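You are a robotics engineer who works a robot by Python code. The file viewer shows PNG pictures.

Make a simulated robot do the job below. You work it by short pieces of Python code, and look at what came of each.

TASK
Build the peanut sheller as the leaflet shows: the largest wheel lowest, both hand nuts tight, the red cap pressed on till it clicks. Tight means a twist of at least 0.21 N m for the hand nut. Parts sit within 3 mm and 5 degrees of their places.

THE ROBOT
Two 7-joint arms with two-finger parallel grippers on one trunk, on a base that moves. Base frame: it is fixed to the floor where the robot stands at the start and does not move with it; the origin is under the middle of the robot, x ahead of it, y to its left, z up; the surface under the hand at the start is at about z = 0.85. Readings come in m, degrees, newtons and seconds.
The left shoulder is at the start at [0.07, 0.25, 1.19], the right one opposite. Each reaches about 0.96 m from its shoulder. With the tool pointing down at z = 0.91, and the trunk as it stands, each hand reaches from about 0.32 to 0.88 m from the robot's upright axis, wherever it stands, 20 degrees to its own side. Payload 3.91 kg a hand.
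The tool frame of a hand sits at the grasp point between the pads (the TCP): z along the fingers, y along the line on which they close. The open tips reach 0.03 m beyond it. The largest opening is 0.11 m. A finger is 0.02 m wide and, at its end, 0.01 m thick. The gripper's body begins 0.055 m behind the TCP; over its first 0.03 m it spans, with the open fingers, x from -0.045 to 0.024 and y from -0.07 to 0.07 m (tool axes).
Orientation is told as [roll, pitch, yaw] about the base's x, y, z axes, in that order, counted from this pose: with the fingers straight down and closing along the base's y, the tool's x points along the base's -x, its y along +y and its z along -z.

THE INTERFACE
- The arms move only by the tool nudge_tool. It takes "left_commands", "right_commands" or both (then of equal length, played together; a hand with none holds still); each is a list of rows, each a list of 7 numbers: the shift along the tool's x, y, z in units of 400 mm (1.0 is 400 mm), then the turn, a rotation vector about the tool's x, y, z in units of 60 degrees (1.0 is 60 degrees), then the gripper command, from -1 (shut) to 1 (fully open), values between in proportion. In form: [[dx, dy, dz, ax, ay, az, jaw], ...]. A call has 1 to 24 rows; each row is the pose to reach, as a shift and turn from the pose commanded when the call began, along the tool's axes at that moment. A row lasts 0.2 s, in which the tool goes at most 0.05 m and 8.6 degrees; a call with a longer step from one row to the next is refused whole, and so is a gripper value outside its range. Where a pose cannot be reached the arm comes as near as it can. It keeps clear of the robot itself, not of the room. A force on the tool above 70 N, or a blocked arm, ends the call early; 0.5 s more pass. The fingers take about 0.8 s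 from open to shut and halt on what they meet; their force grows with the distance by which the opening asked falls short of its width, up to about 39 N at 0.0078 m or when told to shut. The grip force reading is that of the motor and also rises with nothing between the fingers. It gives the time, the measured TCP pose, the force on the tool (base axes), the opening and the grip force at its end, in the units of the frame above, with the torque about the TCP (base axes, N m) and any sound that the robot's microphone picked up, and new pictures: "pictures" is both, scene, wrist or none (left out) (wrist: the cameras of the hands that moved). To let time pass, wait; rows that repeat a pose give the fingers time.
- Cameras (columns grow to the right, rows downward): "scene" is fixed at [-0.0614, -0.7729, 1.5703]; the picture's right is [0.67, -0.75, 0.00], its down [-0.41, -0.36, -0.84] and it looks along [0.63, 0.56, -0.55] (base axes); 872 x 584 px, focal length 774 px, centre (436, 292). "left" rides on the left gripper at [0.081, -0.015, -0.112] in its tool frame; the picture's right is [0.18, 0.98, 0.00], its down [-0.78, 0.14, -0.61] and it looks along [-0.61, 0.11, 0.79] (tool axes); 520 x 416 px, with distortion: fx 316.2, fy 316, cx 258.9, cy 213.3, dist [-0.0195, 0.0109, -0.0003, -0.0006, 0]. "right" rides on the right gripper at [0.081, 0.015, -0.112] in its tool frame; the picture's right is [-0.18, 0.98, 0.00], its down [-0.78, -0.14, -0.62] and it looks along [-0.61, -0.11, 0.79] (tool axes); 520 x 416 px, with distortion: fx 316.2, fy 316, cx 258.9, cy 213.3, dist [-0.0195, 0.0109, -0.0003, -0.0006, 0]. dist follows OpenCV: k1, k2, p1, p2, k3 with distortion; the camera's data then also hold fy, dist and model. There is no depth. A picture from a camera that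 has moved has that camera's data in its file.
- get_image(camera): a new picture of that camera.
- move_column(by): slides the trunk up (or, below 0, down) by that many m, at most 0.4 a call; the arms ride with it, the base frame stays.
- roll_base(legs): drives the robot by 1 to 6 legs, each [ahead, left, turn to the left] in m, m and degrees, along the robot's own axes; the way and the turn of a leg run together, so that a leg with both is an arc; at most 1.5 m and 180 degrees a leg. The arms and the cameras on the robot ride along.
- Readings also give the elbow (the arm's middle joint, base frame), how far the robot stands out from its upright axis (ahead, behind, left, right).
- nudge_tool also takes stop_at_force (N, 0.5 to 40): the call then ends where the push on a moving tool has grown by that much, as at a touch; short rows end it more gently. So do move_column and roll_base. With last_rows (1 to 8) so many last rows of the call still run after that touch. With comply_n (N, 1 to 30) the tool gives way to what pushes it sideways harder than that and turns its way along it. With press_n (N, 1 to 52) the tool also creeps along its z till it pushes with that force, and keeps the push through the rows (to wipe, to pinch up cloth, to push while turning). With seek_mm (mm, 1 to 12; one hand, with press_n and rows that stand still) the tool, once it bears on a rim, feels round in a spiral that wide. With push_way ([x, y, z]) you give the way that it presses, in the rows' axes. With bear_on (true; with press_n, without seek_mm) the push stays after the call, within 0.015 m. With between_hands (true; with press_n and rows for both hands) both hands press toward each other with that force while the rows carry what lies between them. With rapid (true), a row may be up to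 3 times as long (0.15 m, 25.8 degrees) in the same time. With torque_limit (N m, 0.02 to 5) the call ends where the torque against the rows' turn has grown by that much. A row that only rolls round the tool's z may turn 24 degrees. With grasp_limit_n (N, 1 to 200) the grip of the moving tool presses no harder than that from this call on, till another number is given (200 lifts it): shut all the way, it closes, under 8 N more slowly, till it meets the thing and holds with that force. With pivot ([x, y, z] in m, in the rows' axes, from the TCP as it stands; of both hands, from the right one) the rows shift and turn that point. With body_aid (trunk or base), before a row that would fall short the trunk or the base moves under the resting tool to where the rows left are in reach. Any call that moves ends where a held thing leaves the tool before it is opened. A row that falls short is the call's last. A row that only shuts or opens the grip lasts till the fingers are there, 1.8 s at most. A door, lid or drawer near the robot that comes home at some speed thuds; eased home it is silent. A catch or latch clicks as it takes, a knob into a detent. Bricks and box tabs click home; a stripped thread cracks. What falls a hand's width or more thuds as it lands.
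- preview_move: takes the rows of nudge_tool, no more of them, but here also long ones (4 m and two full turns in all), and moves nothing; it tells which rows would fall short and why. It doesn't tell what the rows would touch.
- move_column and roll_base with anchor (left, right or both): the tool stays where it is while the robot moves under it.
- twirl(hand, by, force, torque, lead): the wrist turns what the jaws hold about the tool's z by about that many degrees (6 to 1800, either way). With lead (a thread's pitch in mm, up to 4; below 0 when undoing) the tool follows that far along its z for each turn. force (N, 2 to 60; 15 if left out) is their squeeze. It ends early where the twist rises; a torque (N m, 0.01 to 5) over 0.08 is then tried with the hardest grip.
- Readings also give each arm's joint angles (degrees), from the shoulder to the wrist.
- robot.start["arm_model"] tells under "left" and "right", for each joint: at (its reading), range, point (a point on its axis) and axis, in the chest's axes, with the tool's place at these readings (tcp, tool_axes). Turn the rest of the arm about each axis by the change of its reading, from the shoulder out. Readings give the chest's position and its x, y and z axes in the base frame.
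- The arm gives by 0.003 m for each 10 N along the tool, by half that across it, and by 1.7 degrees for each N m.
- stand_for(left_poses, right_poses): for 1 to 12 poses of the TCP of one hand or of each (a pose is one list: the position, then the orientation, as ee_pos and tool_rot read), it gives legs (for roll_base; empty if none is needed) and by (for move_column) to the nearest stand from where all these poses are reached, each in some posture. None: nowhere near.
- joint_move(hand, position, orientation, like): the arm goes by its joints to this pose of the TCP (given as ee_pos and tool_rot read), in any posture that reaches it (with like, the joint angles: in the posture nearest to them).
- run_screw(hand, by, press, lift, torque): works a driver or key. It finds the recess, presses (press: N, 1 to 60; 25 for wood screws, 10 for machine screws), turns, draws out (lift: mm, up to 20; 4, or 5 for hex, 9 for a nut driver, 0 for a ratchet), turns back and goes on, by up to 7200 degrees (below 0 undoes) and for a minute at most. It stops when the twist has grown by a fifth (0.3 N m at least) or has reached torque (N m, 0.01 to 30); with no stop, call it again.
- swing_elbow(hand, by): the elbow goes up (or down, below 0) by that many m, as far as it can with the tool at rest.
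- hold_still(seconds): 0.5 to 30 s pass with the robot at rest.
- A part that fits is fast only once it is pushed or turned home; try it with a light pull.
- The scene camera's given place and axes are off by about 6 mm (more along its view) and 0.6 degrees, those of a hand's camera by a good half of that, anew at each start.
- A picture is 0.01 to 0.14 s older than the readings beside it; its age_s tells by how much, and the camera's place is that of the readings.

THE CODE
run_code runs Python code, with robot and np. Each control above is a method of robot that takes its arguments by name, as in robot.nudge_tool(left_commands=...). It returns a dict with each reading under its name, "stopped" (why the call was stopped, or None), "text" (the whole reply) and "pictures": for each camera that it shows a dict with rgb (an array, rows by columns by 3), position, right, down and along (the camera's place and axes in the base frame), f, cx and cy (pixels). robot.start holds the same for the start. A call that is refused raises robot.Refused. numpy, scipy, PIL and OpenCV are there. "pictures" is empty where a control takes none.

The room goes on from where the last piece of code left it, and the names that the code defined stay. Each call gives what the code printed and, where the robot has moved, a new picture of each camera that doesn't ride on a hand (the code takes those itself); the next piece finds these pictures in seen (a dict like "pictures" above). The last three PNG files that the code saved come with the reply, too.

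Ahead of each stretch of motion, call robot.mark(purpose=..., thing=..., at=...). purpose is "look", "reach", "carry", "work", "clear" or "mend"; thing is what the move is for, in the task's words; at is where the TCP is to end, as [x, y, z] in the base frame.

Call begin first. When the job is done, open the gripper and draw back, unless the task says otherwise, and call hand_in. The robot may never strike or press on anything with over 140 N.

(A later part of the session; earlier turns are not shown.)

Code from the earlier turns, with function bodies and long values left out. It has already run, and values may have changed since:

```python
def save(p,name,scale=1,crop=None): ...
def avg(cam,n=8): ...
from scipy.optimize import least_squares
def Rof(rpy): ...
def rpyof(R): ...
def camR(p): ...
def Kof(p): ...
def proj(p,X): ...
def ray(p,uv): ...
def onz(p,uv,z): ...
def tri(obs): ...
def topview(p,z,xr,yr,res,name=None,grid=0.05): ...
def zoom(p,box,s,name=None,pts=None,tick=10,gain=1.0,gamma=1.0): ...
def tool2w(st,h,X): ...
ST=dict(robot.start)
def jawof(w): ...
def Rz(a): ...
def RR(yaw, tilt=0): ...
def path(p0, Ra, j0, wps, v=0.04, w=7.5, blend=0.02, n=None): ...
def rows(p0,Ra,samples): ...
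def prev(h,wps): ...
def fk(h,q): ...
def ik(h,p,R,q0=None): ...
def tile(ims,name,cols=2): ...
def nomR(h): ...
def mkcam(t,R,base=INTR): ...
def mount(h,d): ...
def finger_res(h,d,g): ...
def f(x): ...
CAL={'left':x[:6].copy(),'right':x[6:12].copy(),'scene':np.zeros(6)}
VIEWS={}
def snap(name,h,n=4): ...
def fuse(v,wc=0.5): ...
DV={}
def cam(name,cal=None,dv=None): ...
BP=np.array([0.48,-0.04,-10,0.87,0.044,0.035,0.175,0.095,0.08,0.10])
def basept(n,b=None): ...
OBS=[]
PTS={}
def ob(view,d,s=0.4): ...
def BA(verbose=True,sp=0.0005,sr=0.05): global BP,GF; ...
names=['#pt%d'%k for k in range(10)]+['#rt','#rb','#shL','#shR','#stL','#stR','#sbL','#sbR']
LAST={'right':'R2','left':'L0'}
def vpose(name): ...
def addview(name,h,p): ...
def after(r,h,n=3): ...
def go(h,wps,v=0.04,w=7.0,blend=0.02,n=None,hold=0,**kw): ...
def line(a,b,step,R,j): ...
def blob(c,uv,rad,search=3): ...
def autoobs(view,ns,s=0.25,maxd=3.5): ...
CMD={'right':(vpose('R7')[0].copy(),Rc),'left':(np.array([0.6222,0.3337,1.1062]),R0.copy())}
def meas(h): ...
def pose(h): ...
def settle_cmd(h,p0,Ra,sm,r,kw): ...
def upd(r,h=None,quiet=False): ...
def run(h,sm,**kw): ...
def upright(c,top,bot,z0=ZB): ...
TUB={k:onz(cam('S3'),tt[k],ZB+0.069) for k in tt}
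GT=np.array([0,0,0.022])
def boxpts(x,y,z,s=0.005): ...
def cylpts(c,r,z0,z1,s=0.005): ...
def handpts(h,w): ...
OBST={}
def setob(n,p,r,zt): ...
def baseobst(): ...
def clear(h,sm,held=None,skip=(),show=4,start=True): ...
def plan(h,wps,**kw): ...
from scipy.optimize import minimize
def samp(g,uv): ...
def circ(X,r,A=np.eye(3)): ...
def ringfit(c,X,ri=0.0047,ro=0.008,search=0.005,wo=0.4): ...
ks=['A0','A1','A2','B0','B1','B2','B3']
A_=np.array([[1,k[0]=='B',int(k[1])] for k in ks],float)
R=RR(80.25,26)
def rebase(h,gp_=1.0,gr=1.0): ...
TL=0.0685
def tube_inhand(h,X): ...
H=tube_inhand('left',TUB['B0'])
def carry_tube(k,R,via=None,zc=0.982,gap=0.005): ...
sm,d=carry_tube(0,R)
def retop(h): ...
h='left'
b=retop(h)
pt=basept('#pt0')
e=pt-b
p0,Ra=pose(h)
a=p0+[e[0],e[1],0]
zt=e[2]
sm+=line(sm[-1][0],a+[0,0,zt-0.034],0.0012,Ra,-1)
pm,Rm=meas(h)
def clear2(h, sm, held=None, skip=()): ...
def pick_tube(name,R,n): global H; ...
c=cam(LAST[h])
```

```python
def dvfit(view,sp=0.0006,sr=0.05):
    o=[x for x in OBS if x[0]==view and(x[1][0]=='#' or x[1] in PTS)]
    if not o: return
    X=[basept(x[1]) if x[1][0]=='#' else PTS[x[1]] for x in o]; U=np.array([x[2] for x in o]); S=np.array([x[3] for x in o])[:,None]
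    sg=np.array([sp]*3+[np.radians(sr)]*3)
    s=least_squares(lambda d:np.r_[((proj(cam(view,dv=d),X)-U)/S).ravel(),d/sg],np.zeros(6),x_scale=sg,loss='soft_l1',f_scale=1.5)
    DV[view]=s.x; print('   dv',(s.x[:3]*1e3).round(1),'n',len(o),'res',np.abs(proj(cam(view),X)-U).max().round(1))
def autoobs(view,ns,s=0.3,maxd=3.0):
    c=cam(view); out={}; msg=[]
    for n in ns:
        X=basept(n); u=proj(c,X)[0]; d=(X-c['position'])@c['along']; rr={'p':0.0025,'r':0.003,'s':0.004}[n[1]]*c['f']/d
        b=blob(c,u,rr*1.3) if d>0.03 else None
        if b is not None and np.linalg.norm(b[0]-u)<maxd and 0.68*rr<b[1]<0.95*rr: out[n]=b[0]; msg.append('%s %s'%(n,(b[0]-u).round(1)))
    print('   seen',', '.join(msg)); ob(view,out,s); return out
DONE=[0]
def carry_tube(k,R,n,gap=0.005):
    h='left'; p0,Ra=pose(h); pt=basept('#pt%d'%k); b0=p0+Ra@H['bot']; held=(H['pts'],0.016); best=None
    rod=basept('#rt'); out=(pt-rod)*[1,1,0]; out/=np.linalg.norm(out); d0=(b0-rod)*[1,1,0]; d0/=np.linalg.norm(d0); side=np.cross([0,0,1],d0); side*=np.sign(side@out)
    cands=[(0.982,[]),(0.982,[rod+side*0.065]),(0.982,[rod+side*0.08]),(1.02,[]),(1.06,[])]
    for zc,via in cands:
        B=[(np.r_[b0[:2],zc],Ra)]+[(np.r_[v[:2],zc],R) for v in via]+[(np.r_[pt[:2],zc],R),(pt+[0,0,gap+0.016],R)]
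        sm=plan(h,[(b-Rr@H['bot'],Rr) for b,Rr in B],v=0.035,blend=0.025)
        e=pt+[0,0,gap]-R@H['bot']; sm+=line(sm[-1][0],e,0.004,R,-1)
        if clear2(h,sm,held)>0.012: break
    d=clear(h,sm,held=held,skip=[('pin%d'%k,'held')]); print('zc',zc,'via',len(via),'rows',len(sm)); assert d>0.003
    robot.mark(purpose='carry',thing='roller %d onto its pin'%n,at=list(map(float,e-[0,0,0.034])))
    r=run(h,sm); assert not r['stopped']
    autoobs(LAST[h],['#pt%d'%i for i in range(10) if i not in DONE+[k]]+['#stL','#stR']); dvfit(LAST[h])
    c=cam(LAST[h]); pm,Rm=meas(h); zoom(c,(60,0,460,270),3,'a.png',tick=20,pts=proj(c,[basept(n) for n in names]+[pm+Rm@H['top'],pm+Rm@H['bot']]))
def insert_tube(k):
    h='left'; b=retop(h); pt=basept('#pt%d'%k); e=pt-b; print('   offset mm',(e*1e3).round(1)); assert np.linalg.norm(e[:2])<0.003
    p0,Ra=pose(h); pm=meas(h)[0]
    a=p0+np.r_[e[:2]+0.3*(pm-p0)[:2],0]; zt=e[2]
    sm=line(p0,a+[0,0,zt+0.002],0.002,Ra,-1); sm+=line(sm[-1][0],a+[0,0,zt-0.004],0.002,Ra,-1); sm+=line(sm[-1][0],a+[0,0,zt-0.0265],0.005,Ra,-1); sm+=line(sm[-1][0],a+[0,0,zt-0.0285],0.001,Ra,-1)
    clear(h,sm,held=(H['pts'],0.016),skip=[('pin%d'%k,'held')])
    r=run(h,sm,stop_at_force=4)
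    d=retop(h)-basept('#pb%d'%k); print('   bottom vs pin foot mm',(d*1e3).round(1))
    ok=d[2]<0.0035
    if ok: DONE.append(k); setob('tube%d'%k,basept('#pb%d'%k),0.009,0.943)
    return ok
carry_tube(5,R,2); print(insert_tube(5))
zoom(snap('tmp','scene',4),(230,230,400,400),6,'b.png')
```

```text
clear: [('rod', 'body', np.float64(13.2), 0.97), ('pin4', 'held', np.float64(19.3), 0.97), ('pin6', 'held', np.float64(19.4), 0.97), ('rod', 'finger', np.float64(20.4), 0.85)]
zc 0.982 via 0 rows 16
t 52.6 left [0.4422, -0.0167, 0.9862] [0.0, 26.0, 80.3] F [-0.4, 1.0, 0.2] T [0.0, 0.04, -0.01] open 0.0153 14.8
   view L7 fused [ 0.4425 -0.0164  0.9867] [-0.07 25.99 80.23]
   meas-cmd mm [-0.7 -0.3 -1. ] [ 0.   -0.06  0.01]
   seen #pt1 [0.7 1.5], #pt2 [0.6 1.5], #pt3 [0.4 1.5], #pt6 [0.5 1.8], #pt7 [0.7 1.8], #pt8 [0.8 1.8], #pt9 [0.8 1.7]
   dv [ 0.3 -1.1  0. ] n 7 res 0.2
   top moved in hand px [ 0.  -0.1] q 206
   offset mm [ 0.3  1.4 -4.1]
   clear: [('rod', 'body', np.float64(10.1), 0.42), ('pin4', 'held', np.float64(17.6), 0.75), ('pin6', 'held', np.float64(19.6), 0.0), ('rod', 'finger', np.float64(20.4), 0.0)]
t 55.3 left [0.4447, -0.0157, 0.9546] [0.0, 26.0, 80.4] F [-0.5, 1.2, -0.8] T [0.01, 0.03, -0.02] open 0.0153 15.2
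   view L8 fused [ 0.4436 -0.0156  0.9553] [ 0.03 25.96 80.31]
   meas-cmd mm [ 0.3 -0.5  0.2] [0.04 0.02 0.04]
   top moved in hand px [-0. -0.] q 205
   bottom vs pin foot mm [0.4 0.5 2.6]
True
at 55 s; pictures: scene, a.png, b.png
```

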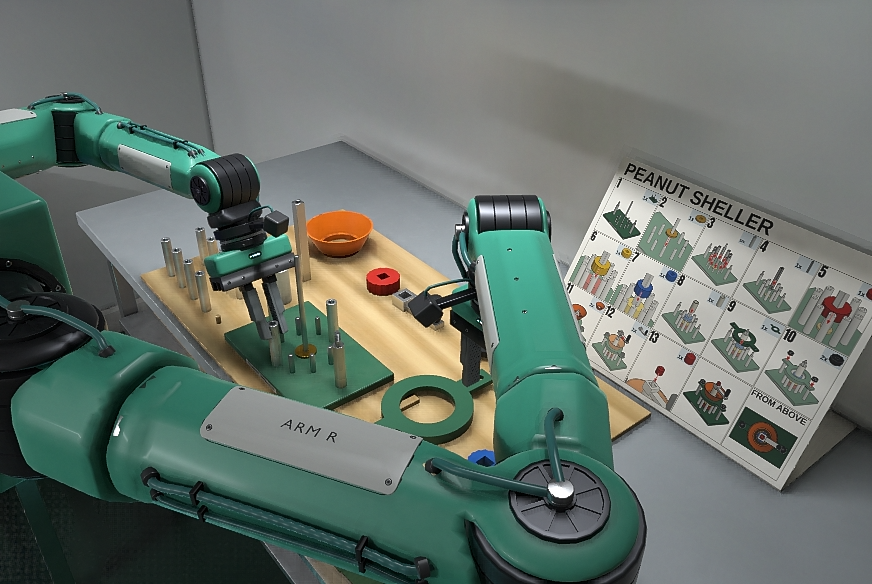

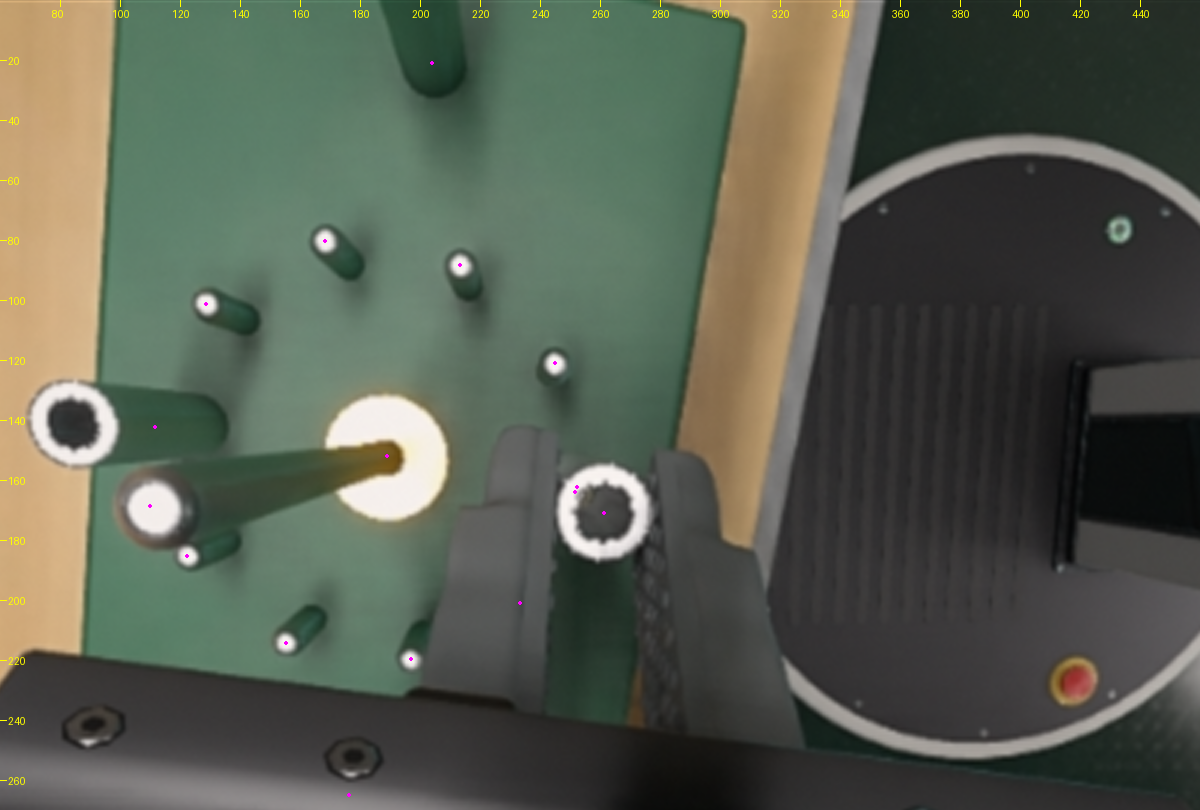

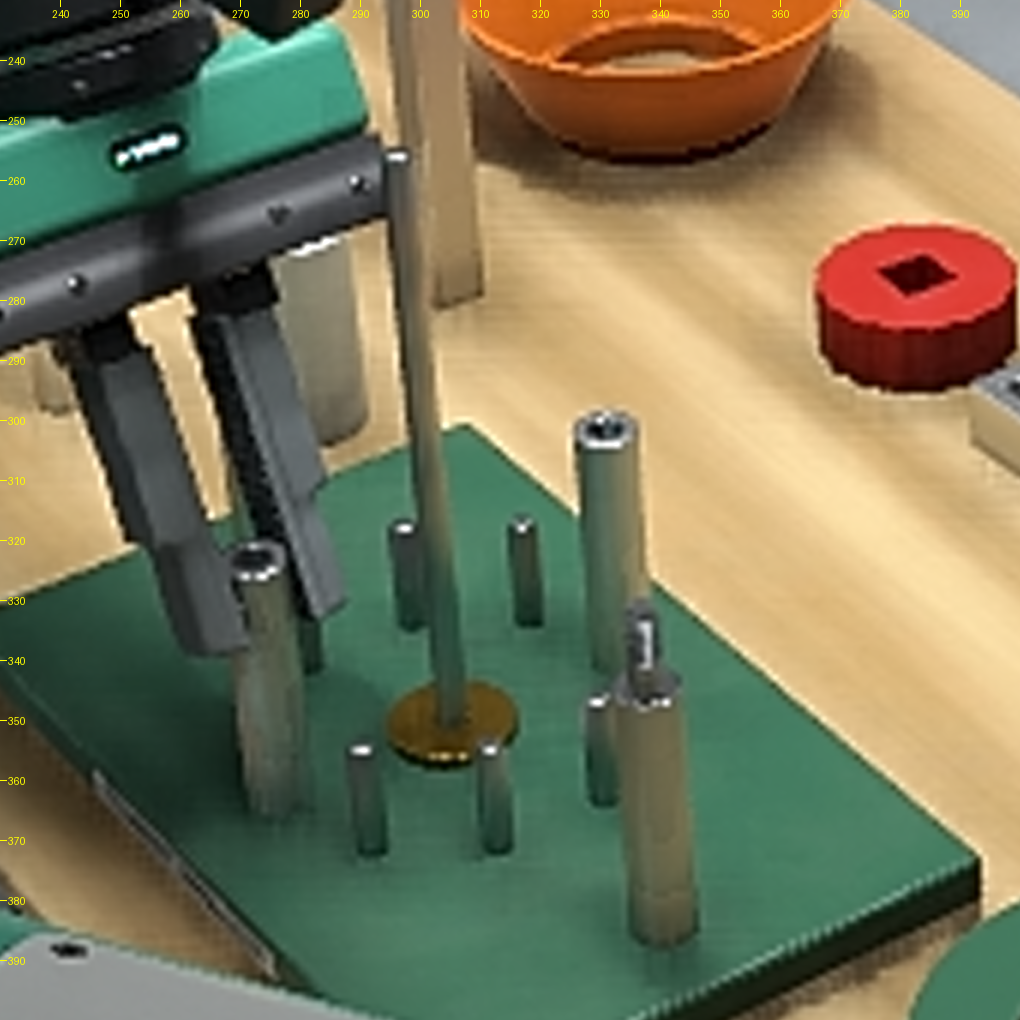

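```python
ob('L7',{'#rt':(110.7,169.2)},0.6); BA(False); print(CAL['left'][:3]*1e3,np.degrees(CAL['left'][3:]),BP,[(DV[v][:3]*1e3).round(1) for v in('L1','L2','L4','L7')])
def insert_tube(k):
    h='left'; b=retop(h); pt=basept('#pt%d'%k); e=pt-b; print('   offset mm',(e*1e3).round(1)); assert np.linalg.norm(e[:2])<0.003
    p0,Ra=pose(h); pm=meas(h)[0]
    a=p0+np.r_[e[:2]+0.3*(pm-p0)[:2],0]; zt=e[2]+0.7*(pm-p0)[2]
    sm=line(p0,a+[0,0,zt+0.002],0.002,Ra,-1); sm+=line(sm[-1][0],a+[0,0,zt-0.004],0.002,Ra,-1); sm+=line(sm[-1][0],a+[0,0,zt-0.0265],0.005,Ra,-1); sm+=line(sm[-1][0],a+[0,0,zt-0.0285],0.001,Ra,-1)
    d=clear(h,sm,held=(H['pts'],0.016),skip=[('pin%d'%k,'held')]); assert d>0.001
    r=run(h,sm,stop_at_force=4)
    d=retop(h)-basept('#pb%d'%k); print('   bottom vs pin foot mm',(d*1e3).round(1))
    ok=d[2]<0.004
    if ok: DONE.append(k); setob('tube%d'%k,basept('#pb%d'%k),0.009,0.943)
    return ok
R=RR(44.25,26)
pick_tube('B1',R,3); carry_tube(9,R,3); print(insert_tube(9))
zoom(snap('tmp','scene',4),(150,210,400,400),5,'b.png')
```

```text
[ 0.5127 -0.6027 -7.1202] [-0.3846 -0.2087  0.0424] [ 0.4886 -0.0339 -9.7882  0.8735  0.0481  0.03    0.1644  0.095   0.0697  0.0921] [array([-0.4,  0.1,  0.1]), array([0. , 0.6, 0. ]), array([-0.1, -0.1,  0.1]), array([ 0.2, -0.8,  0.1])]
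   clear: [('tube5', 'finger', np.float64(3.1), 0.02), ('B1', 'finger', np.float64(6.0), 0.93), ('rod', 'body', np.float64(9.9), 0.0), ('B2', 'finger', np.float64(11.1), 0.98)]
zc 1.025 rows 19
t 60.4 left [0.5366, 0.1881, 0.937] [0.1, 25.9, 44.4] F [-0.4, -0.4, -0.7] T [0.02, -0.01, 0.02] open 0.0153 10.0
   view L9 fused [0.5363 0.1878 0.9373] [ 0.06 25.88 44.33]
   meas-cmd mm [1.6 0.7 0. ] [ 0.13 -0.05  0.06]
   in hand [ 5.4  0.3 14.6] px [261.8 168.6] q 214 moved [ 0.2 -0.2  0. ]
   clear: [('tube0', 'held', np.float64(13.1), 0.98), ('rod', 'body', np.float64(14.2), 0.98), ('B2', 'finger', np.float64(15.0), 0.0), ('tube0', 'finger', np.float64(18.0), 0.98)]
zc 0.982 via 1 rows 18
t 64.4 left [0.5298, -0.0606, 0.9862] [-0.4, 26.0, 44.1] F [-0.7, -0.1, -0.5] T [0.01, -0.01, 0.0] open 0.0151 15.0
   view L10 fused [ 0.5299 -0.0605  0.9866] [-0.36 25.98 44.13]
   meas-cmd mm [-0.6  0.1 -1.2] [-0.22 -0.24  0.04]
   seen #pt3 [0.5 1.4], #pt4 [0.8 0.8], #pt6 [1.  1.4], #pt7 [0.8 1.3], #pt8 [0.8 1.4]
   dv [-0.1 -1.  -0.2] n 5 res 0.4
   top moved in hand px [-0.2 -0.1] q 207
   offset mm [ 0.2  1.3 -3.7]
   clear: [('tube0', 'finger', np.float64(0.3), 0.92), ('rod', 'body', np.float64(11.1), 0.42), ('tube0', 'held', np.float64(12.1), 0.75), ('pin0', 'held', np.float64(17.6), 0.75)]
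Traceback (most recent call last):
  File "code34", line 15, in <module>
    pick_tube('B1',R,3); carry_tube(9,R,3); print(insert_tube(9))
                                                  ~~~~~~~~~~~^^^
  File "code34", line 8, in insert_tube
    d=clear(h,sm,held=(H['pts'],0.016),skip=[('pin%d'%k,'held')]); assert d>0.001
                                                                          ^^^^^^^
AssertionError
at 64 s; pictures: scene, a.png
```

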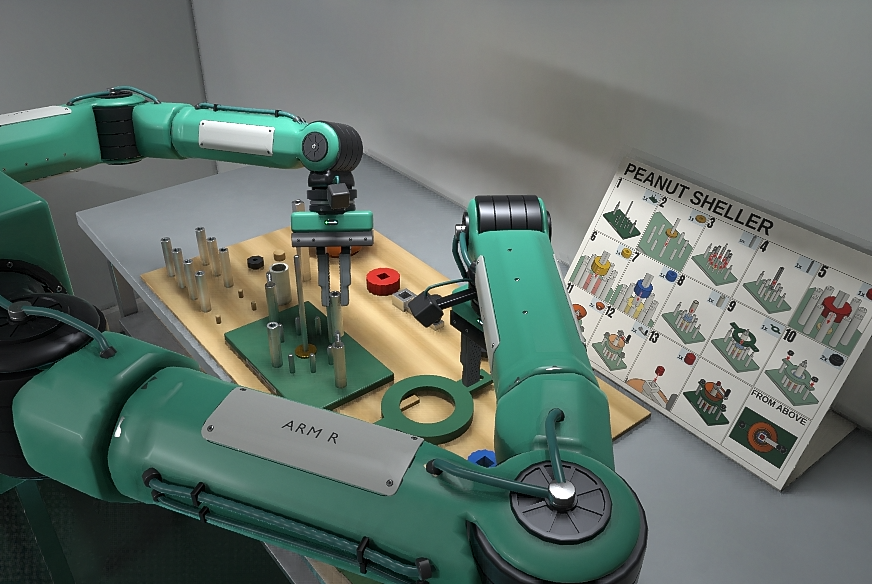

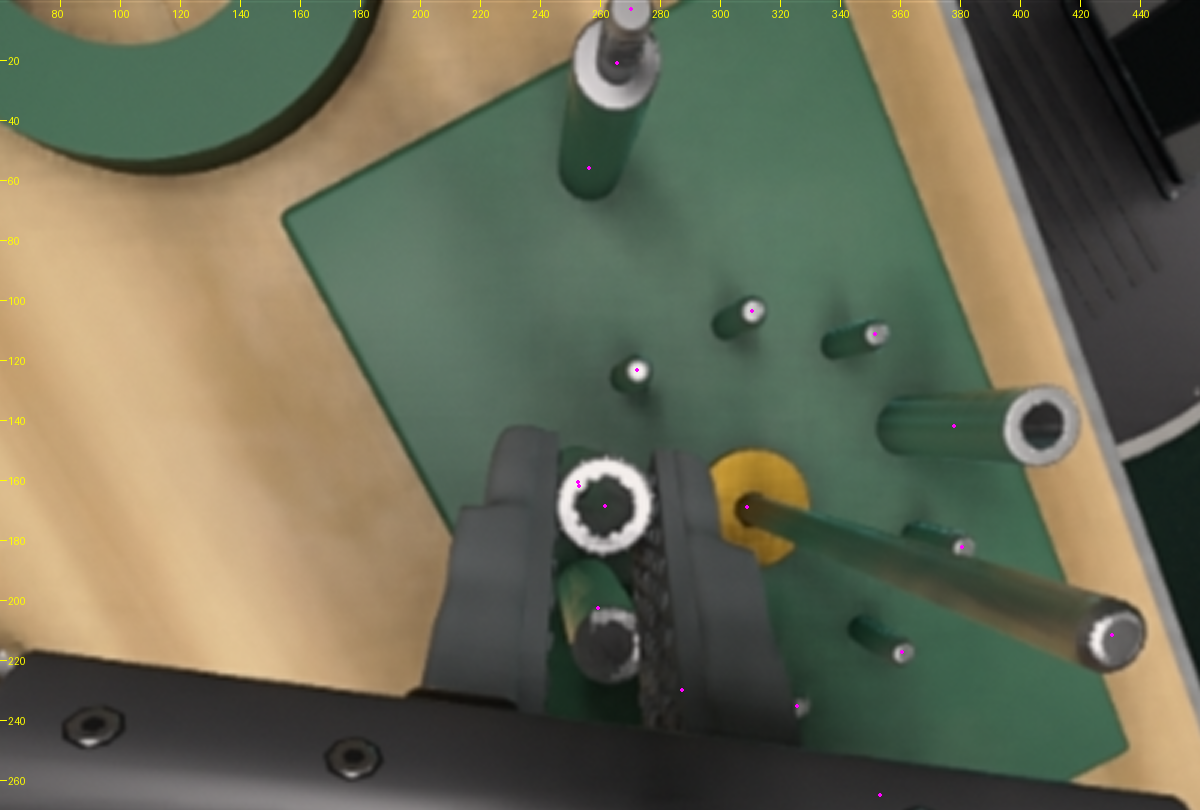

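```python
def insert_tube(k):
    h='left'; b=retop(h); pt=basept('#pt%d'%k); e=pt-b; print('   offset mm',(e*1e3).round(1)); assert np.linalg.norm(e[:2])<0.003
    p0,Ra=pose(h); pm=meas(h)[0]
    a=p0+np.r_[e[:2]+0.3*(pm-p0)[:2],0]; zt=e[2]+0.7*(pm-p0)[2]; held=(H['pts'],0.016)
    for up in np.arange(0,0.0061,0.001):
        sm=line(p0,a+[0,0,zt+0.002],0.002,Ra,-1); sm+=line(sm[-1][0],a+[0,0,zt-0.004],0.002,Ra,-1); sm+=line(sm[-1][0],a+[0,0,zt-0.0265+up],0.005,Ra,-1); sm+=line(sm[-1][0],a+[0,0,zt-0.0285+up],0.001,Ra,-1)
        if clear(h,sm,held=held,skip=[('pin%d'%k,'held')],show=0)>0.002: break
    d=clear(h,sm,held=held,skip=[('pin%d'%k,'held')]); print('   up',up); assert d>0.001
    r=run(h,sm,stop_at_force=4)
    d=retop(h)-basept('#pb%d'%k); print('   bottom vs pin foot mm',(d*1e3).round(1))
    ok=d[2]<0.004+up
    if ok: DONE.append(k); setob('tube%d'%k,basept('#pb%d'%k),0.009,0.943)
    return ok
print(insert_tube(9))
zoom(snap('tmp','scene',4),(150,210,400,400),5,'b.png')
```

```text
top moved in hand px [-0.2 -0.1] q 207
   offset mm [ 0.2  1.3 -3.7]
   clear: [('tube0', 'finger', np.float64(2.4), 0.91), ('rod', 'body', np.float64(11.1), 0.45), ('tube0', 'held', np.float64(12.1), 0.73), ('pin0', 'held', np.float64(17.6), 0.91)]
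   up 0.003
t 67.0 left [0.5308, -0.059, 0.9573] [-0.4, 26.0, 44.2] F [-0.1, 0.4, -0.6] T [0.04, 0.02, -0.01] open 0.0151 15.0
   view L11 fused [ 0.5305 -0.0593  0.9575] [-0.31 25.96 44.22]
   meas-cmd mm [ 0.   0.2 -0.1] [-0.17 -0.22  0.11]
   top moved in hand px [-0.3  0. ] q 203
   bottom vs pin foot mm [0.5 1.  4.7]
True
at 67 s; pictures: scene, b.png
```

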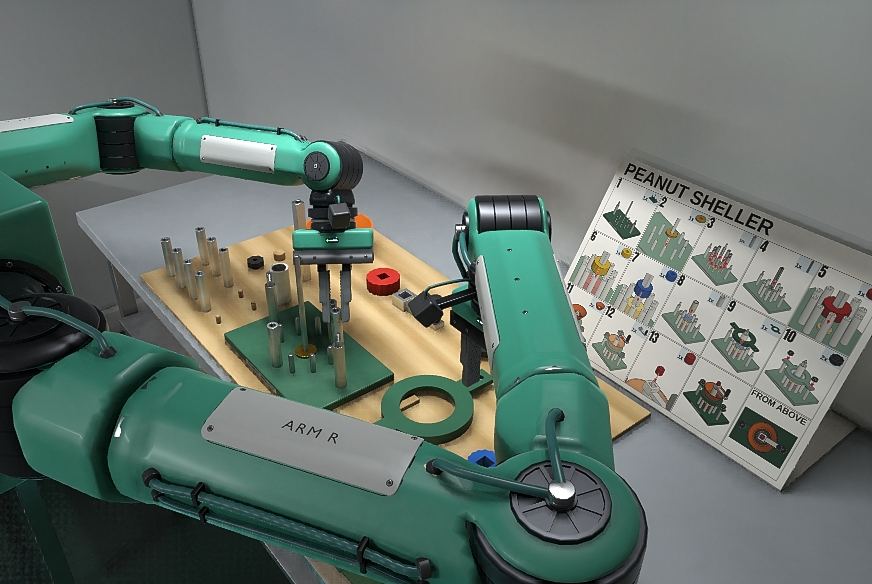

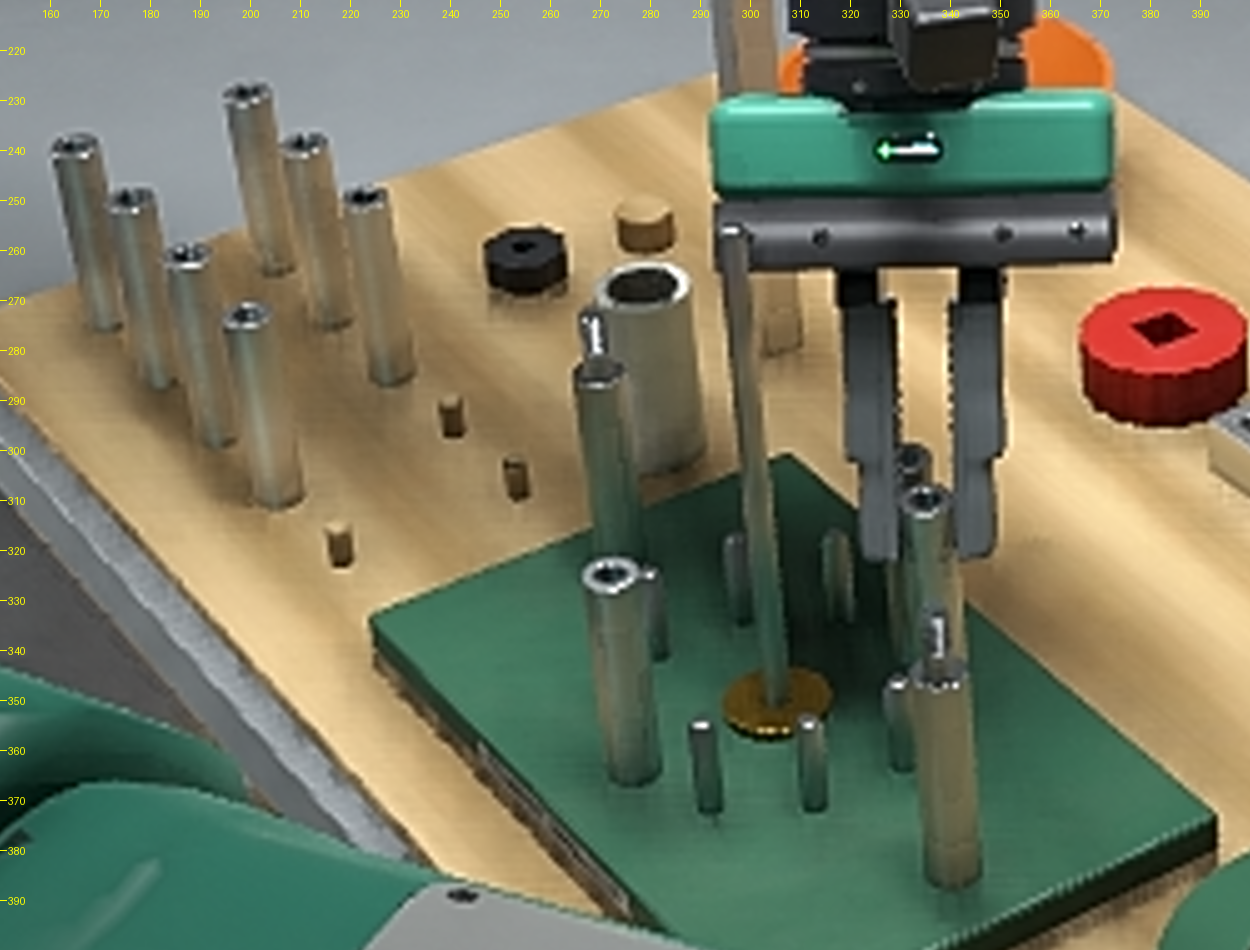

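```python
GT=np.array([-0.0015,0,0.0235])
pick_tube('A1',R,4); carry_tube(4,R,4); print(insert_tube(4))
zoom(snap('tmp','scene',4),(150,210,400,400),5,'b.png')
```

```text
clear: [('tube0', 'finger', np.float64(2.5), 0.0), ('tube9', 'finger', np.float64(3.0), 0.0), ('A1', 'finger', np.float64(6.0), 0.98), ('rod', 'body', np.float64(11.1), 0.0)]
zc 1.085 rows 22
t 73.0 left [0.4734, 0.1983, 0.9382] [0.0, 26.3, 44.4] F [-0.3, -0.4, 2.1] T [0.0, 0.02, 0.0] open 0.015 14.6
   view L12 fused [0.4734 0.1983 0.9388] [ 0.11 26.3  44.38]
   meas-cmd mm [ 0.4  1.1 -0.5] [-0.14  0.29  0.08]
   in hand [ 3.9  0.3 15.7] px [261.1 170.2] q 217 moved [-0.9  0.3  0. ]
   clear: [('tube5', 'held', np.float64(13.2), 0.98), ('rod', 'body', np.float64(14.5), 0.98), ('A2', 'finger', np.float64(16.5), 0.0), ('pin5', 'held', np.float64(19.3), 0.98)]
zc 0.982 via 0 rows 16
t 76.5 left [0.4629, 0.0081, 0.9893] [-0.1, 26.1, 44.2] F [0.5, -0.6, -0.2] T [0.02, 0.01, -0.01] open 0.015 14.9
   view L13 fused [0.462  0.0083 0.9897] [-0.05 26.13 44.13]
   meas-cmd mm [-0.2  0.9  0.3] [-0.12  0.06 -0.1 ]
   seen #pt1 [1.4 1.6], #pt6 [1.4 1.9], #pt7 [1.6 1.8], #pt8 [1.5 1.8]
   dv [ 0.  -1.4  0. ] n 4 res 0.1
   top moved in hand px [-0.1  0. ] q 210
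   offset mm [ 0.3  0.7 -5.4]
   clear: [('tube5', 'finger', np.float64(7.7), 0.67), ('rod', 'body', np.float64(9.6), 0.42), ('tube5', 'held', np.float64(13.5), 0.0), ('pin3', 'held', np.float64(18.3), 0.17)]
   up 0.0
t 79.2 left [0.4627, 0.0078, 0.9546] [0.1, 26.0, 44.3] F [-0.8, 1.2, -0.2] T [0.07, -0.03, 0.01] open 0.0148 14.2
   view L14 fused [0.4623 0.0083 0.9553] [ 0.13 26.07 44.26]
   meas-cmd mm [-0.2  0.3 -0.5] [ 0.04  0.13 -0.05]
   top moved in hand px [-0.2  0.4] q 222
   bottom vs pin foot mm [0.1 1.  0.9]
True
at 79 s; pictures: scene, a.png, b.png
```

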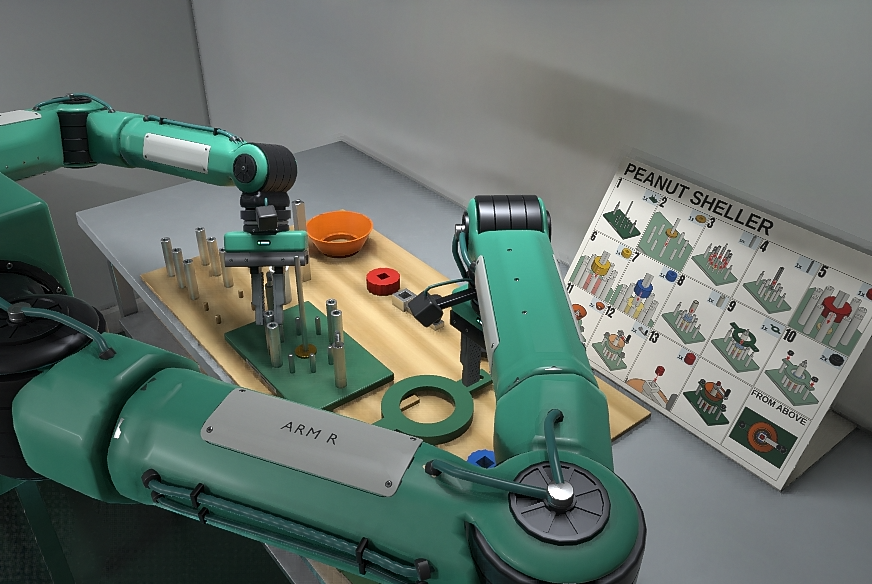

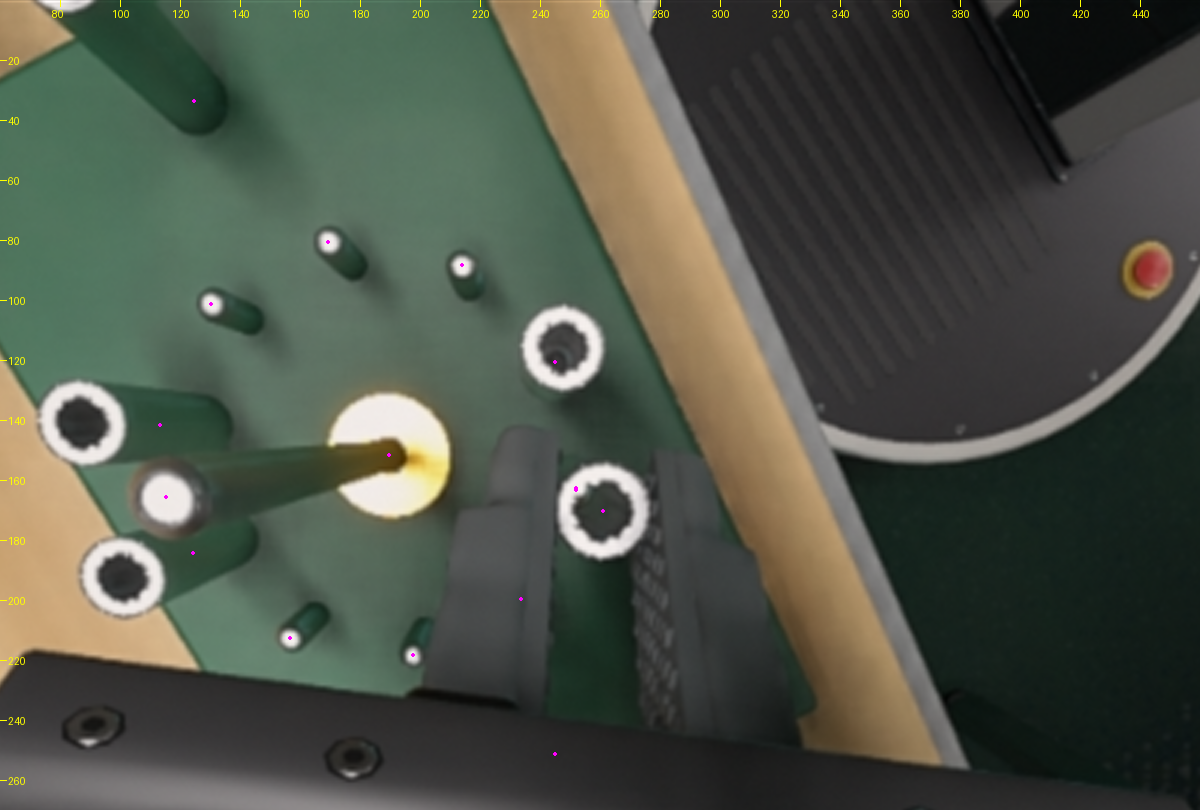

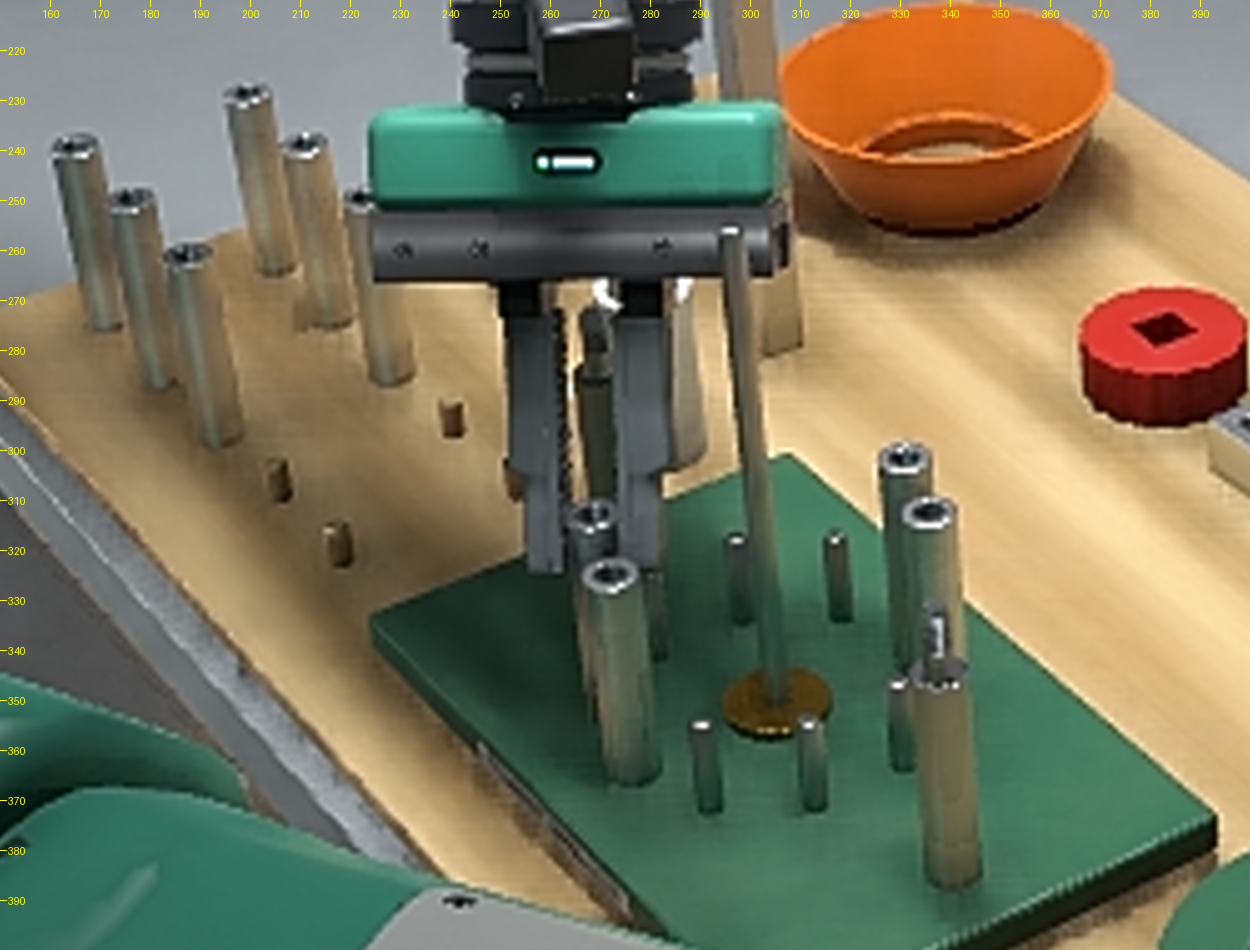

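```python
BIAS={'left':np.array([0,-0.0011,0]),'right':np.zeros(3)}
_fuse0=fuse
def fuse(v,wc=0.5):
    p,R=_fuse0(v,wc); return p+BIAS[v['h']],R
for v in VIEWS.values(): v.pop('fp',None)
ob('L13',{'#rt':(115.2,165.6)},0.6); ob('L10',{'#rt':(430.2,211.3)},0.6)
BA(False); print(CAL['left'][:3]*1e3,np.degrees(CAL['left'][3:]),BP,[(DV[v][:3]*1e3).round(1) for v in('L1','L2','L4','L7','L10','L13')])
co=np.linalg.lstsq(A_,np.array([PTS[k] for k in ks]),rcond=None)[0]; print(co)
for k in TUB:
    TUB[k]=np.array([1,k[0]=='B',int(k[1])],float)@co; TUB[k][2]=0.9265
    if k in OBST: setob(k,TUB[k],.008,.9265)
baseobst(); CMD['left']=(CMD['left'][0]+BIAS['left'],CMD['left'][1])
R=RR(8.25,26)
pick_tube('B2',R,5); carry_tube(8,R,5); print(insert_tube(8))
zoom(snap('tmp','scene',4),(150,210,400,400),5,'b.png')
```

```text
[ 0.3911 -0.5478 -7.5234] [-0.3703 -0.2111  0.0527] [ 0.4888 -0.0341 -9.7983  0.874   0.0481  0.0299  0.1642  0.0949  0.0696  0.092 ] [array([-0.6,  0.2,  0.1]), array([0.1, 0.8, 0.1]), array([0. , 0.5, 0.1]), array([ 0.4, -0.2,  0.1]), array([-0.1, -0.3,  0. ]), array([ 0. , -0.8,  0. ])]
[[ 0.4587  0.1446  0.928 ]
 [ 0.061  -0.0105 -0.0003]
 [ 0.0079  0.0453 -0.0001]]
   clear: [('tube4', 'finger', np.float64(3.0), 0.0), ('B3', 'finger', np.float64(5.8), 0.98), ('B2', 'finger', np.float64(6.0), 0.98), ('tube5', 'finger', np.float64(7.3), 0.0)]
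zc 1.025 rows 19
t 84.5 left [0.5434, 0.2263, 0.9392] [-0.1, 25.9, 8.2] F [0.6, 0.1, 1.8] T [0.01, 0.01, 0.03] open 0.0146 14.1
   view L15 fused [0.5432 0.2257 0.9395] [-0.   25.89  8.15]
   meas-cmd mm [-1.2 -0.3  0.3] [ 0.01 -0.11 -0.1 ]
   in hand [ 1.5  0.3 15.2] px [260.3 174.2] q 204 moved [-0.3  0.1  0. ]
   clear: [('tube9', 'held', np.float64(13.1), 0.98), ('shaft', 'body', np.float64(13.4), 0.0), ('rod', 'body', np.float64(14.2), 0.98), ('B3', 'finger', np.float64(15.0), 0.0)]
zc 0.982 via 1 rows 20
t 89.0 left [0.5039, -0.0805, 0.9911] [-0.1, 25.9, 8.2] F [-1.2, -0.4, 0.1] T [0.0, 0.01, -0.05] open 0.0145 14.1
   view L16 fused [ 0.5044 -0.0814  0.9918] [-0.02 25.84  8.19]
   meas-cmd mm [ 0.7 -0.5  1.3] [ 0.   -0.16 -0.05]
   seen #pt6 [ 0.3 -0.3], #pt7 [ 0.2 -0.3]
   dv [ 0.2 -0.1 -0.1] n 2 res 0.1
   top moved in hand px [-0.1  0. ] q 201
   offset mm [-1.2  0.7 -6.2]
   clear: [('tube9', 'finger', np.float64(5.2), 0.92), ('rod', 'body', np.float64(6.4), 0.42), ('tube9', 'held', np.float64(13.4), 0.0), ('pin7', 'held', np.float64(17.6), 0.17)]
   up 0.0
t 91.7 left [0.502, -0.0796, 0.9555] [-0.1, 25.9, 8.2] F [-0.6, 0.8, 0.2] T [0.01, -0.01, -0.04] open 0.0145 14.7
   view L17 fused [ 0.5028 -0.081   0.9561] [ 0.   25.84  8.2 ]
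   meas-cmd mm [-0.  -0.6 -0.5] [ 0.02 -0.15 -0.05]
   top moved in hand px [-0.1  0. ] q 194
   bottom vs pin foot mm [-0.7 -0.1  0.5]
True
at 92 s; pictures: scene, a.png, b.png
```

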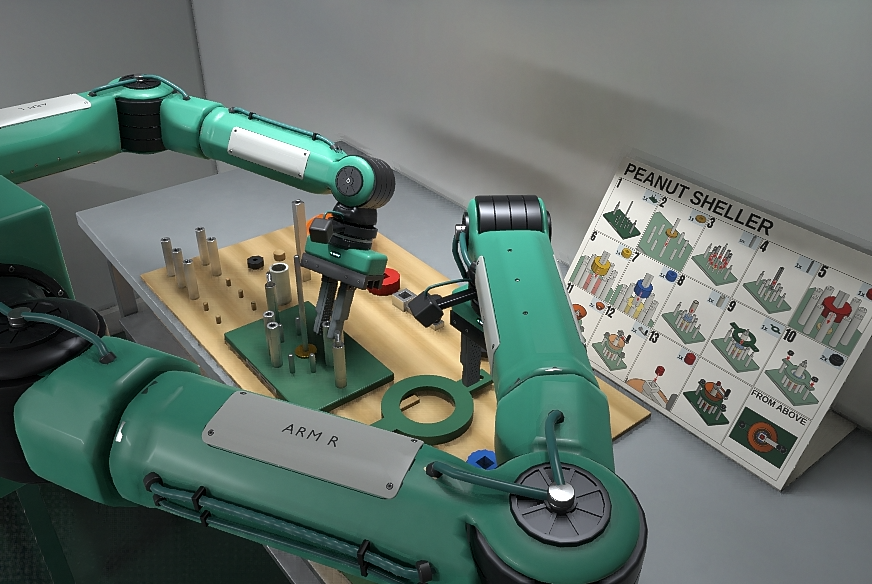

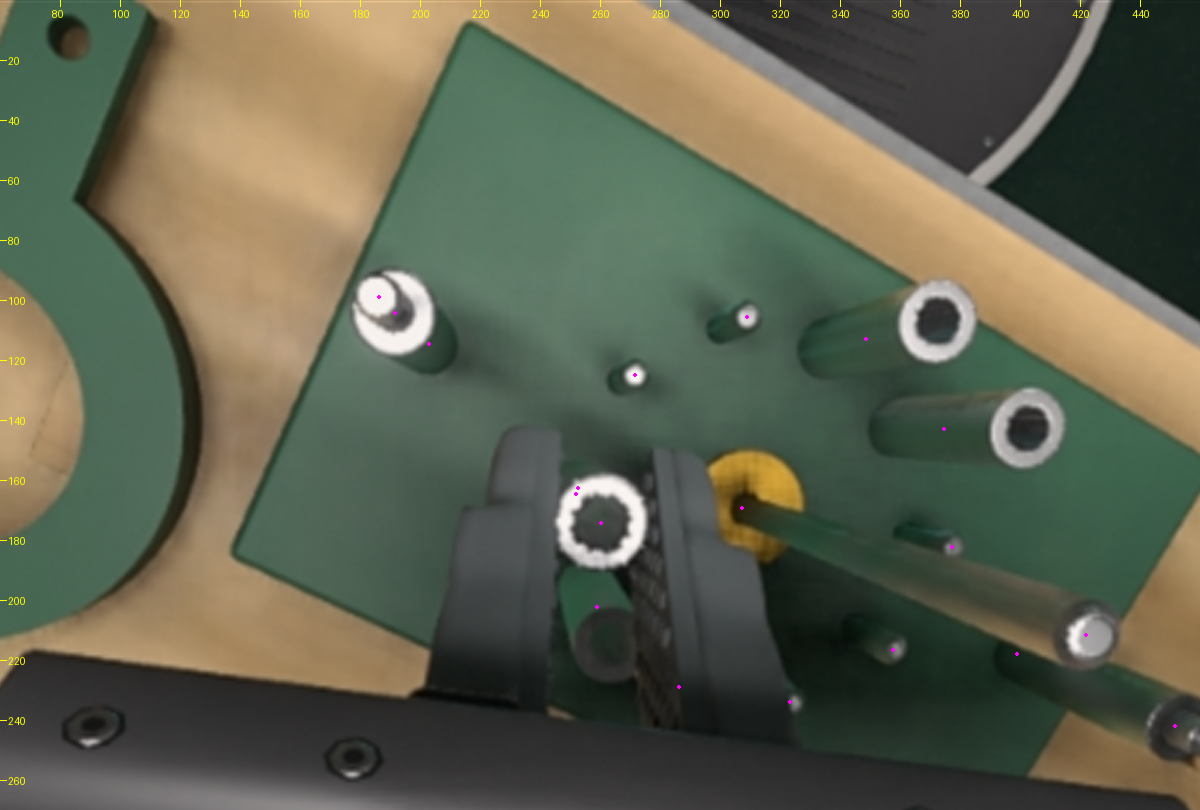

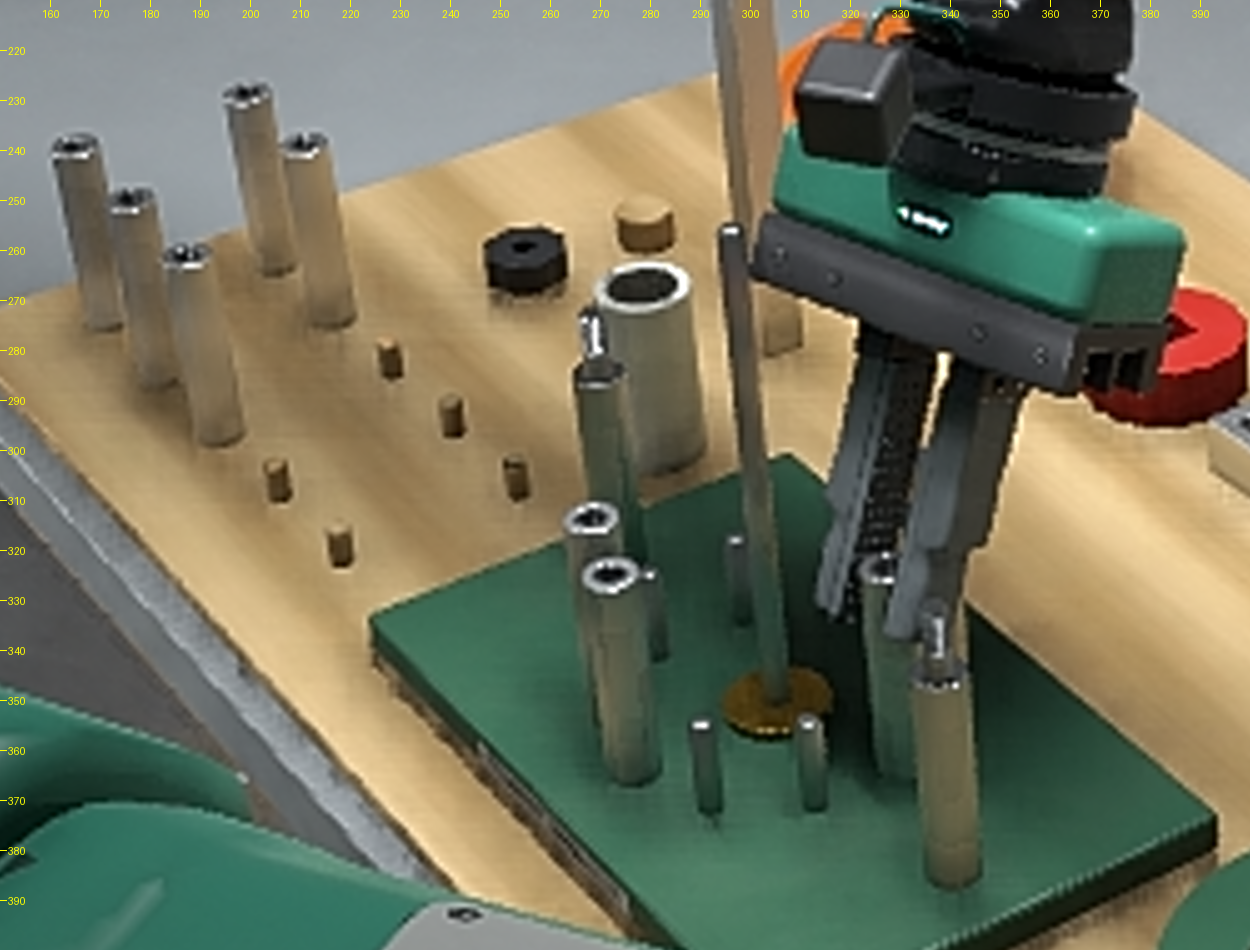

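```python
_ao=autoobs
def discfit(c,X,r,search=0.002,sign=1):
    g=c['rgb'].min(2); X=np.array(X,float); e=0.0005
    def sc(d):
        Y=X+[d[0],d[1],0]; s=lambda q:samp(g,proj(c,circ(Y,q)))
        return -sign*(s(r-e)-s(r+e)).mean()
    gs_=np.arange(-search,search+1e-9,0.0005); d0=min(((a,b) for a in gs_ for b in gs_),key=sc)
    s=minimize(sc,d0,method='Nelder-Mead',options=dict(xatol=2e-5,fatol=1e-2,initial_simplex=np.array(d0)+np.array([[0,0],[3e-4,0],[0,3e-4]])))
    Y=X+[s.x[0],s.x[1],0]; return Y,proj(c,Y)[0],-s.fun
def autoobs(view,ns,s=0.3,maxd=3.0):
    out=_ao(view,ns,s,maxd)
    if '#rt' not in ns:
        Y,u,q=discfit(cam(view),basept('#rt'),0.002); d=(Y-basept('#rt'))*1e3; print('   rod top',d.round(1),round(q))
        if q>35 and np.abs(d).max()<1.9: ob(view,{'#rt':u},0.8)
    return out
GT=np.array([-0.001,0,0.0232])
pick_tube('A2',R,6); carry_tube(3,R,6); print(insert_tube(3))
zoom(snap('tmp','scene',4),(150,210,400,400),5,'b.png')
```

```text
clear: [('tube8', 'finger', np.float64(3.5), 0.02), ('tube9', 'finger', np.float64(5.5), 0.0), ('A3', 'finger', np.float64(5.8), 0.98), ('A2', 'finger', np.float64(6.0), 0.95)]
zc 1.095 rows 23
t 97.7 left [0.4825, 0.2382, 0.9383] [-0.1, 26.1, 8.4] F [1.1, -0.4, 0.1] T [-0.04, 0.0, 0.02] open 0.0146 14.0
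   view L18 fused [0.4827 0.2373 0.939 ] [-0.12 26.09  8.34]
   meas-cmd mm [-1.   0.7  0.2] [-0.12  0.08  0.14]
   in hand [ 2.4  0.4 15.1] px [260.9 172.8] q 179 moved [-0.6  1.1  0. ]
   clear: [('tube4', 'held', np.float64(13.2), 0.98), ('rod', 'body', np.float64(14.0), 0.98), ('A3', 'finger', np.float64(14.6), 0.0), ('pin4', 'held', np.float64(19.3), 0.98)]
zc 0.982 via 0 rows 17
t 101.5 left [0.4906, 0.0155, 0.9897] [0.0, 26.1, 8.4] F [0.8, 0.6, -0.2] T [-0.02, 0.0, 0.01] open 0.0145 13.8
   view L19 fused [0.49   0.0145 0.9898] [ 0.02 26.12  8.39]
   meas-cmd mm [-0.6  0.3 -0.1] [-0.    0.12  0.14]
   seen #pt1 [-0.8 -1.2], #pt6 [-0.7 -1.2], #pt7 [-0.7 -1.1]
   rod top [-0.5 -0.5  0. ] 97
   dv [0.5 0.6 0.2] n 4 res 0.3
   top moved in hand px [-0.1  0.1] q 203
   offset mm [ 0.1 -0.9 -5.1]
   clear: [('tube4', 'finger', np.float64(6.0), 0.67), ('rod', 'body', np.float64(7.7), 0.42), ('tube4', 'held', np.float64(13.0), 0.75), ('postL', 'finger', np.float64(14.9), 0.92)]
   up 0.0
t 104.2 left [0.4913, 0.0148, 0.9557] [0.0, 26.1, 8.4] F [0.8, 1.1, 0.4] T [0.01, -0.01, -0.02] open 0.0145 14.3
   view L20 fused [0.4917 0.0138 0.9564] [ 0.06 26.07  8.4 ]
   meas-cmd mm [ 1.   0.2 -0. ] [0.04 0.07 0.12]
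   top moved in hand px [-0.2  0.1] q 206
   bottom vs pin foot mm [ 1.1 -0.4  1.4]
True
at 104 s; pictures: scene, a.png, b.png
```

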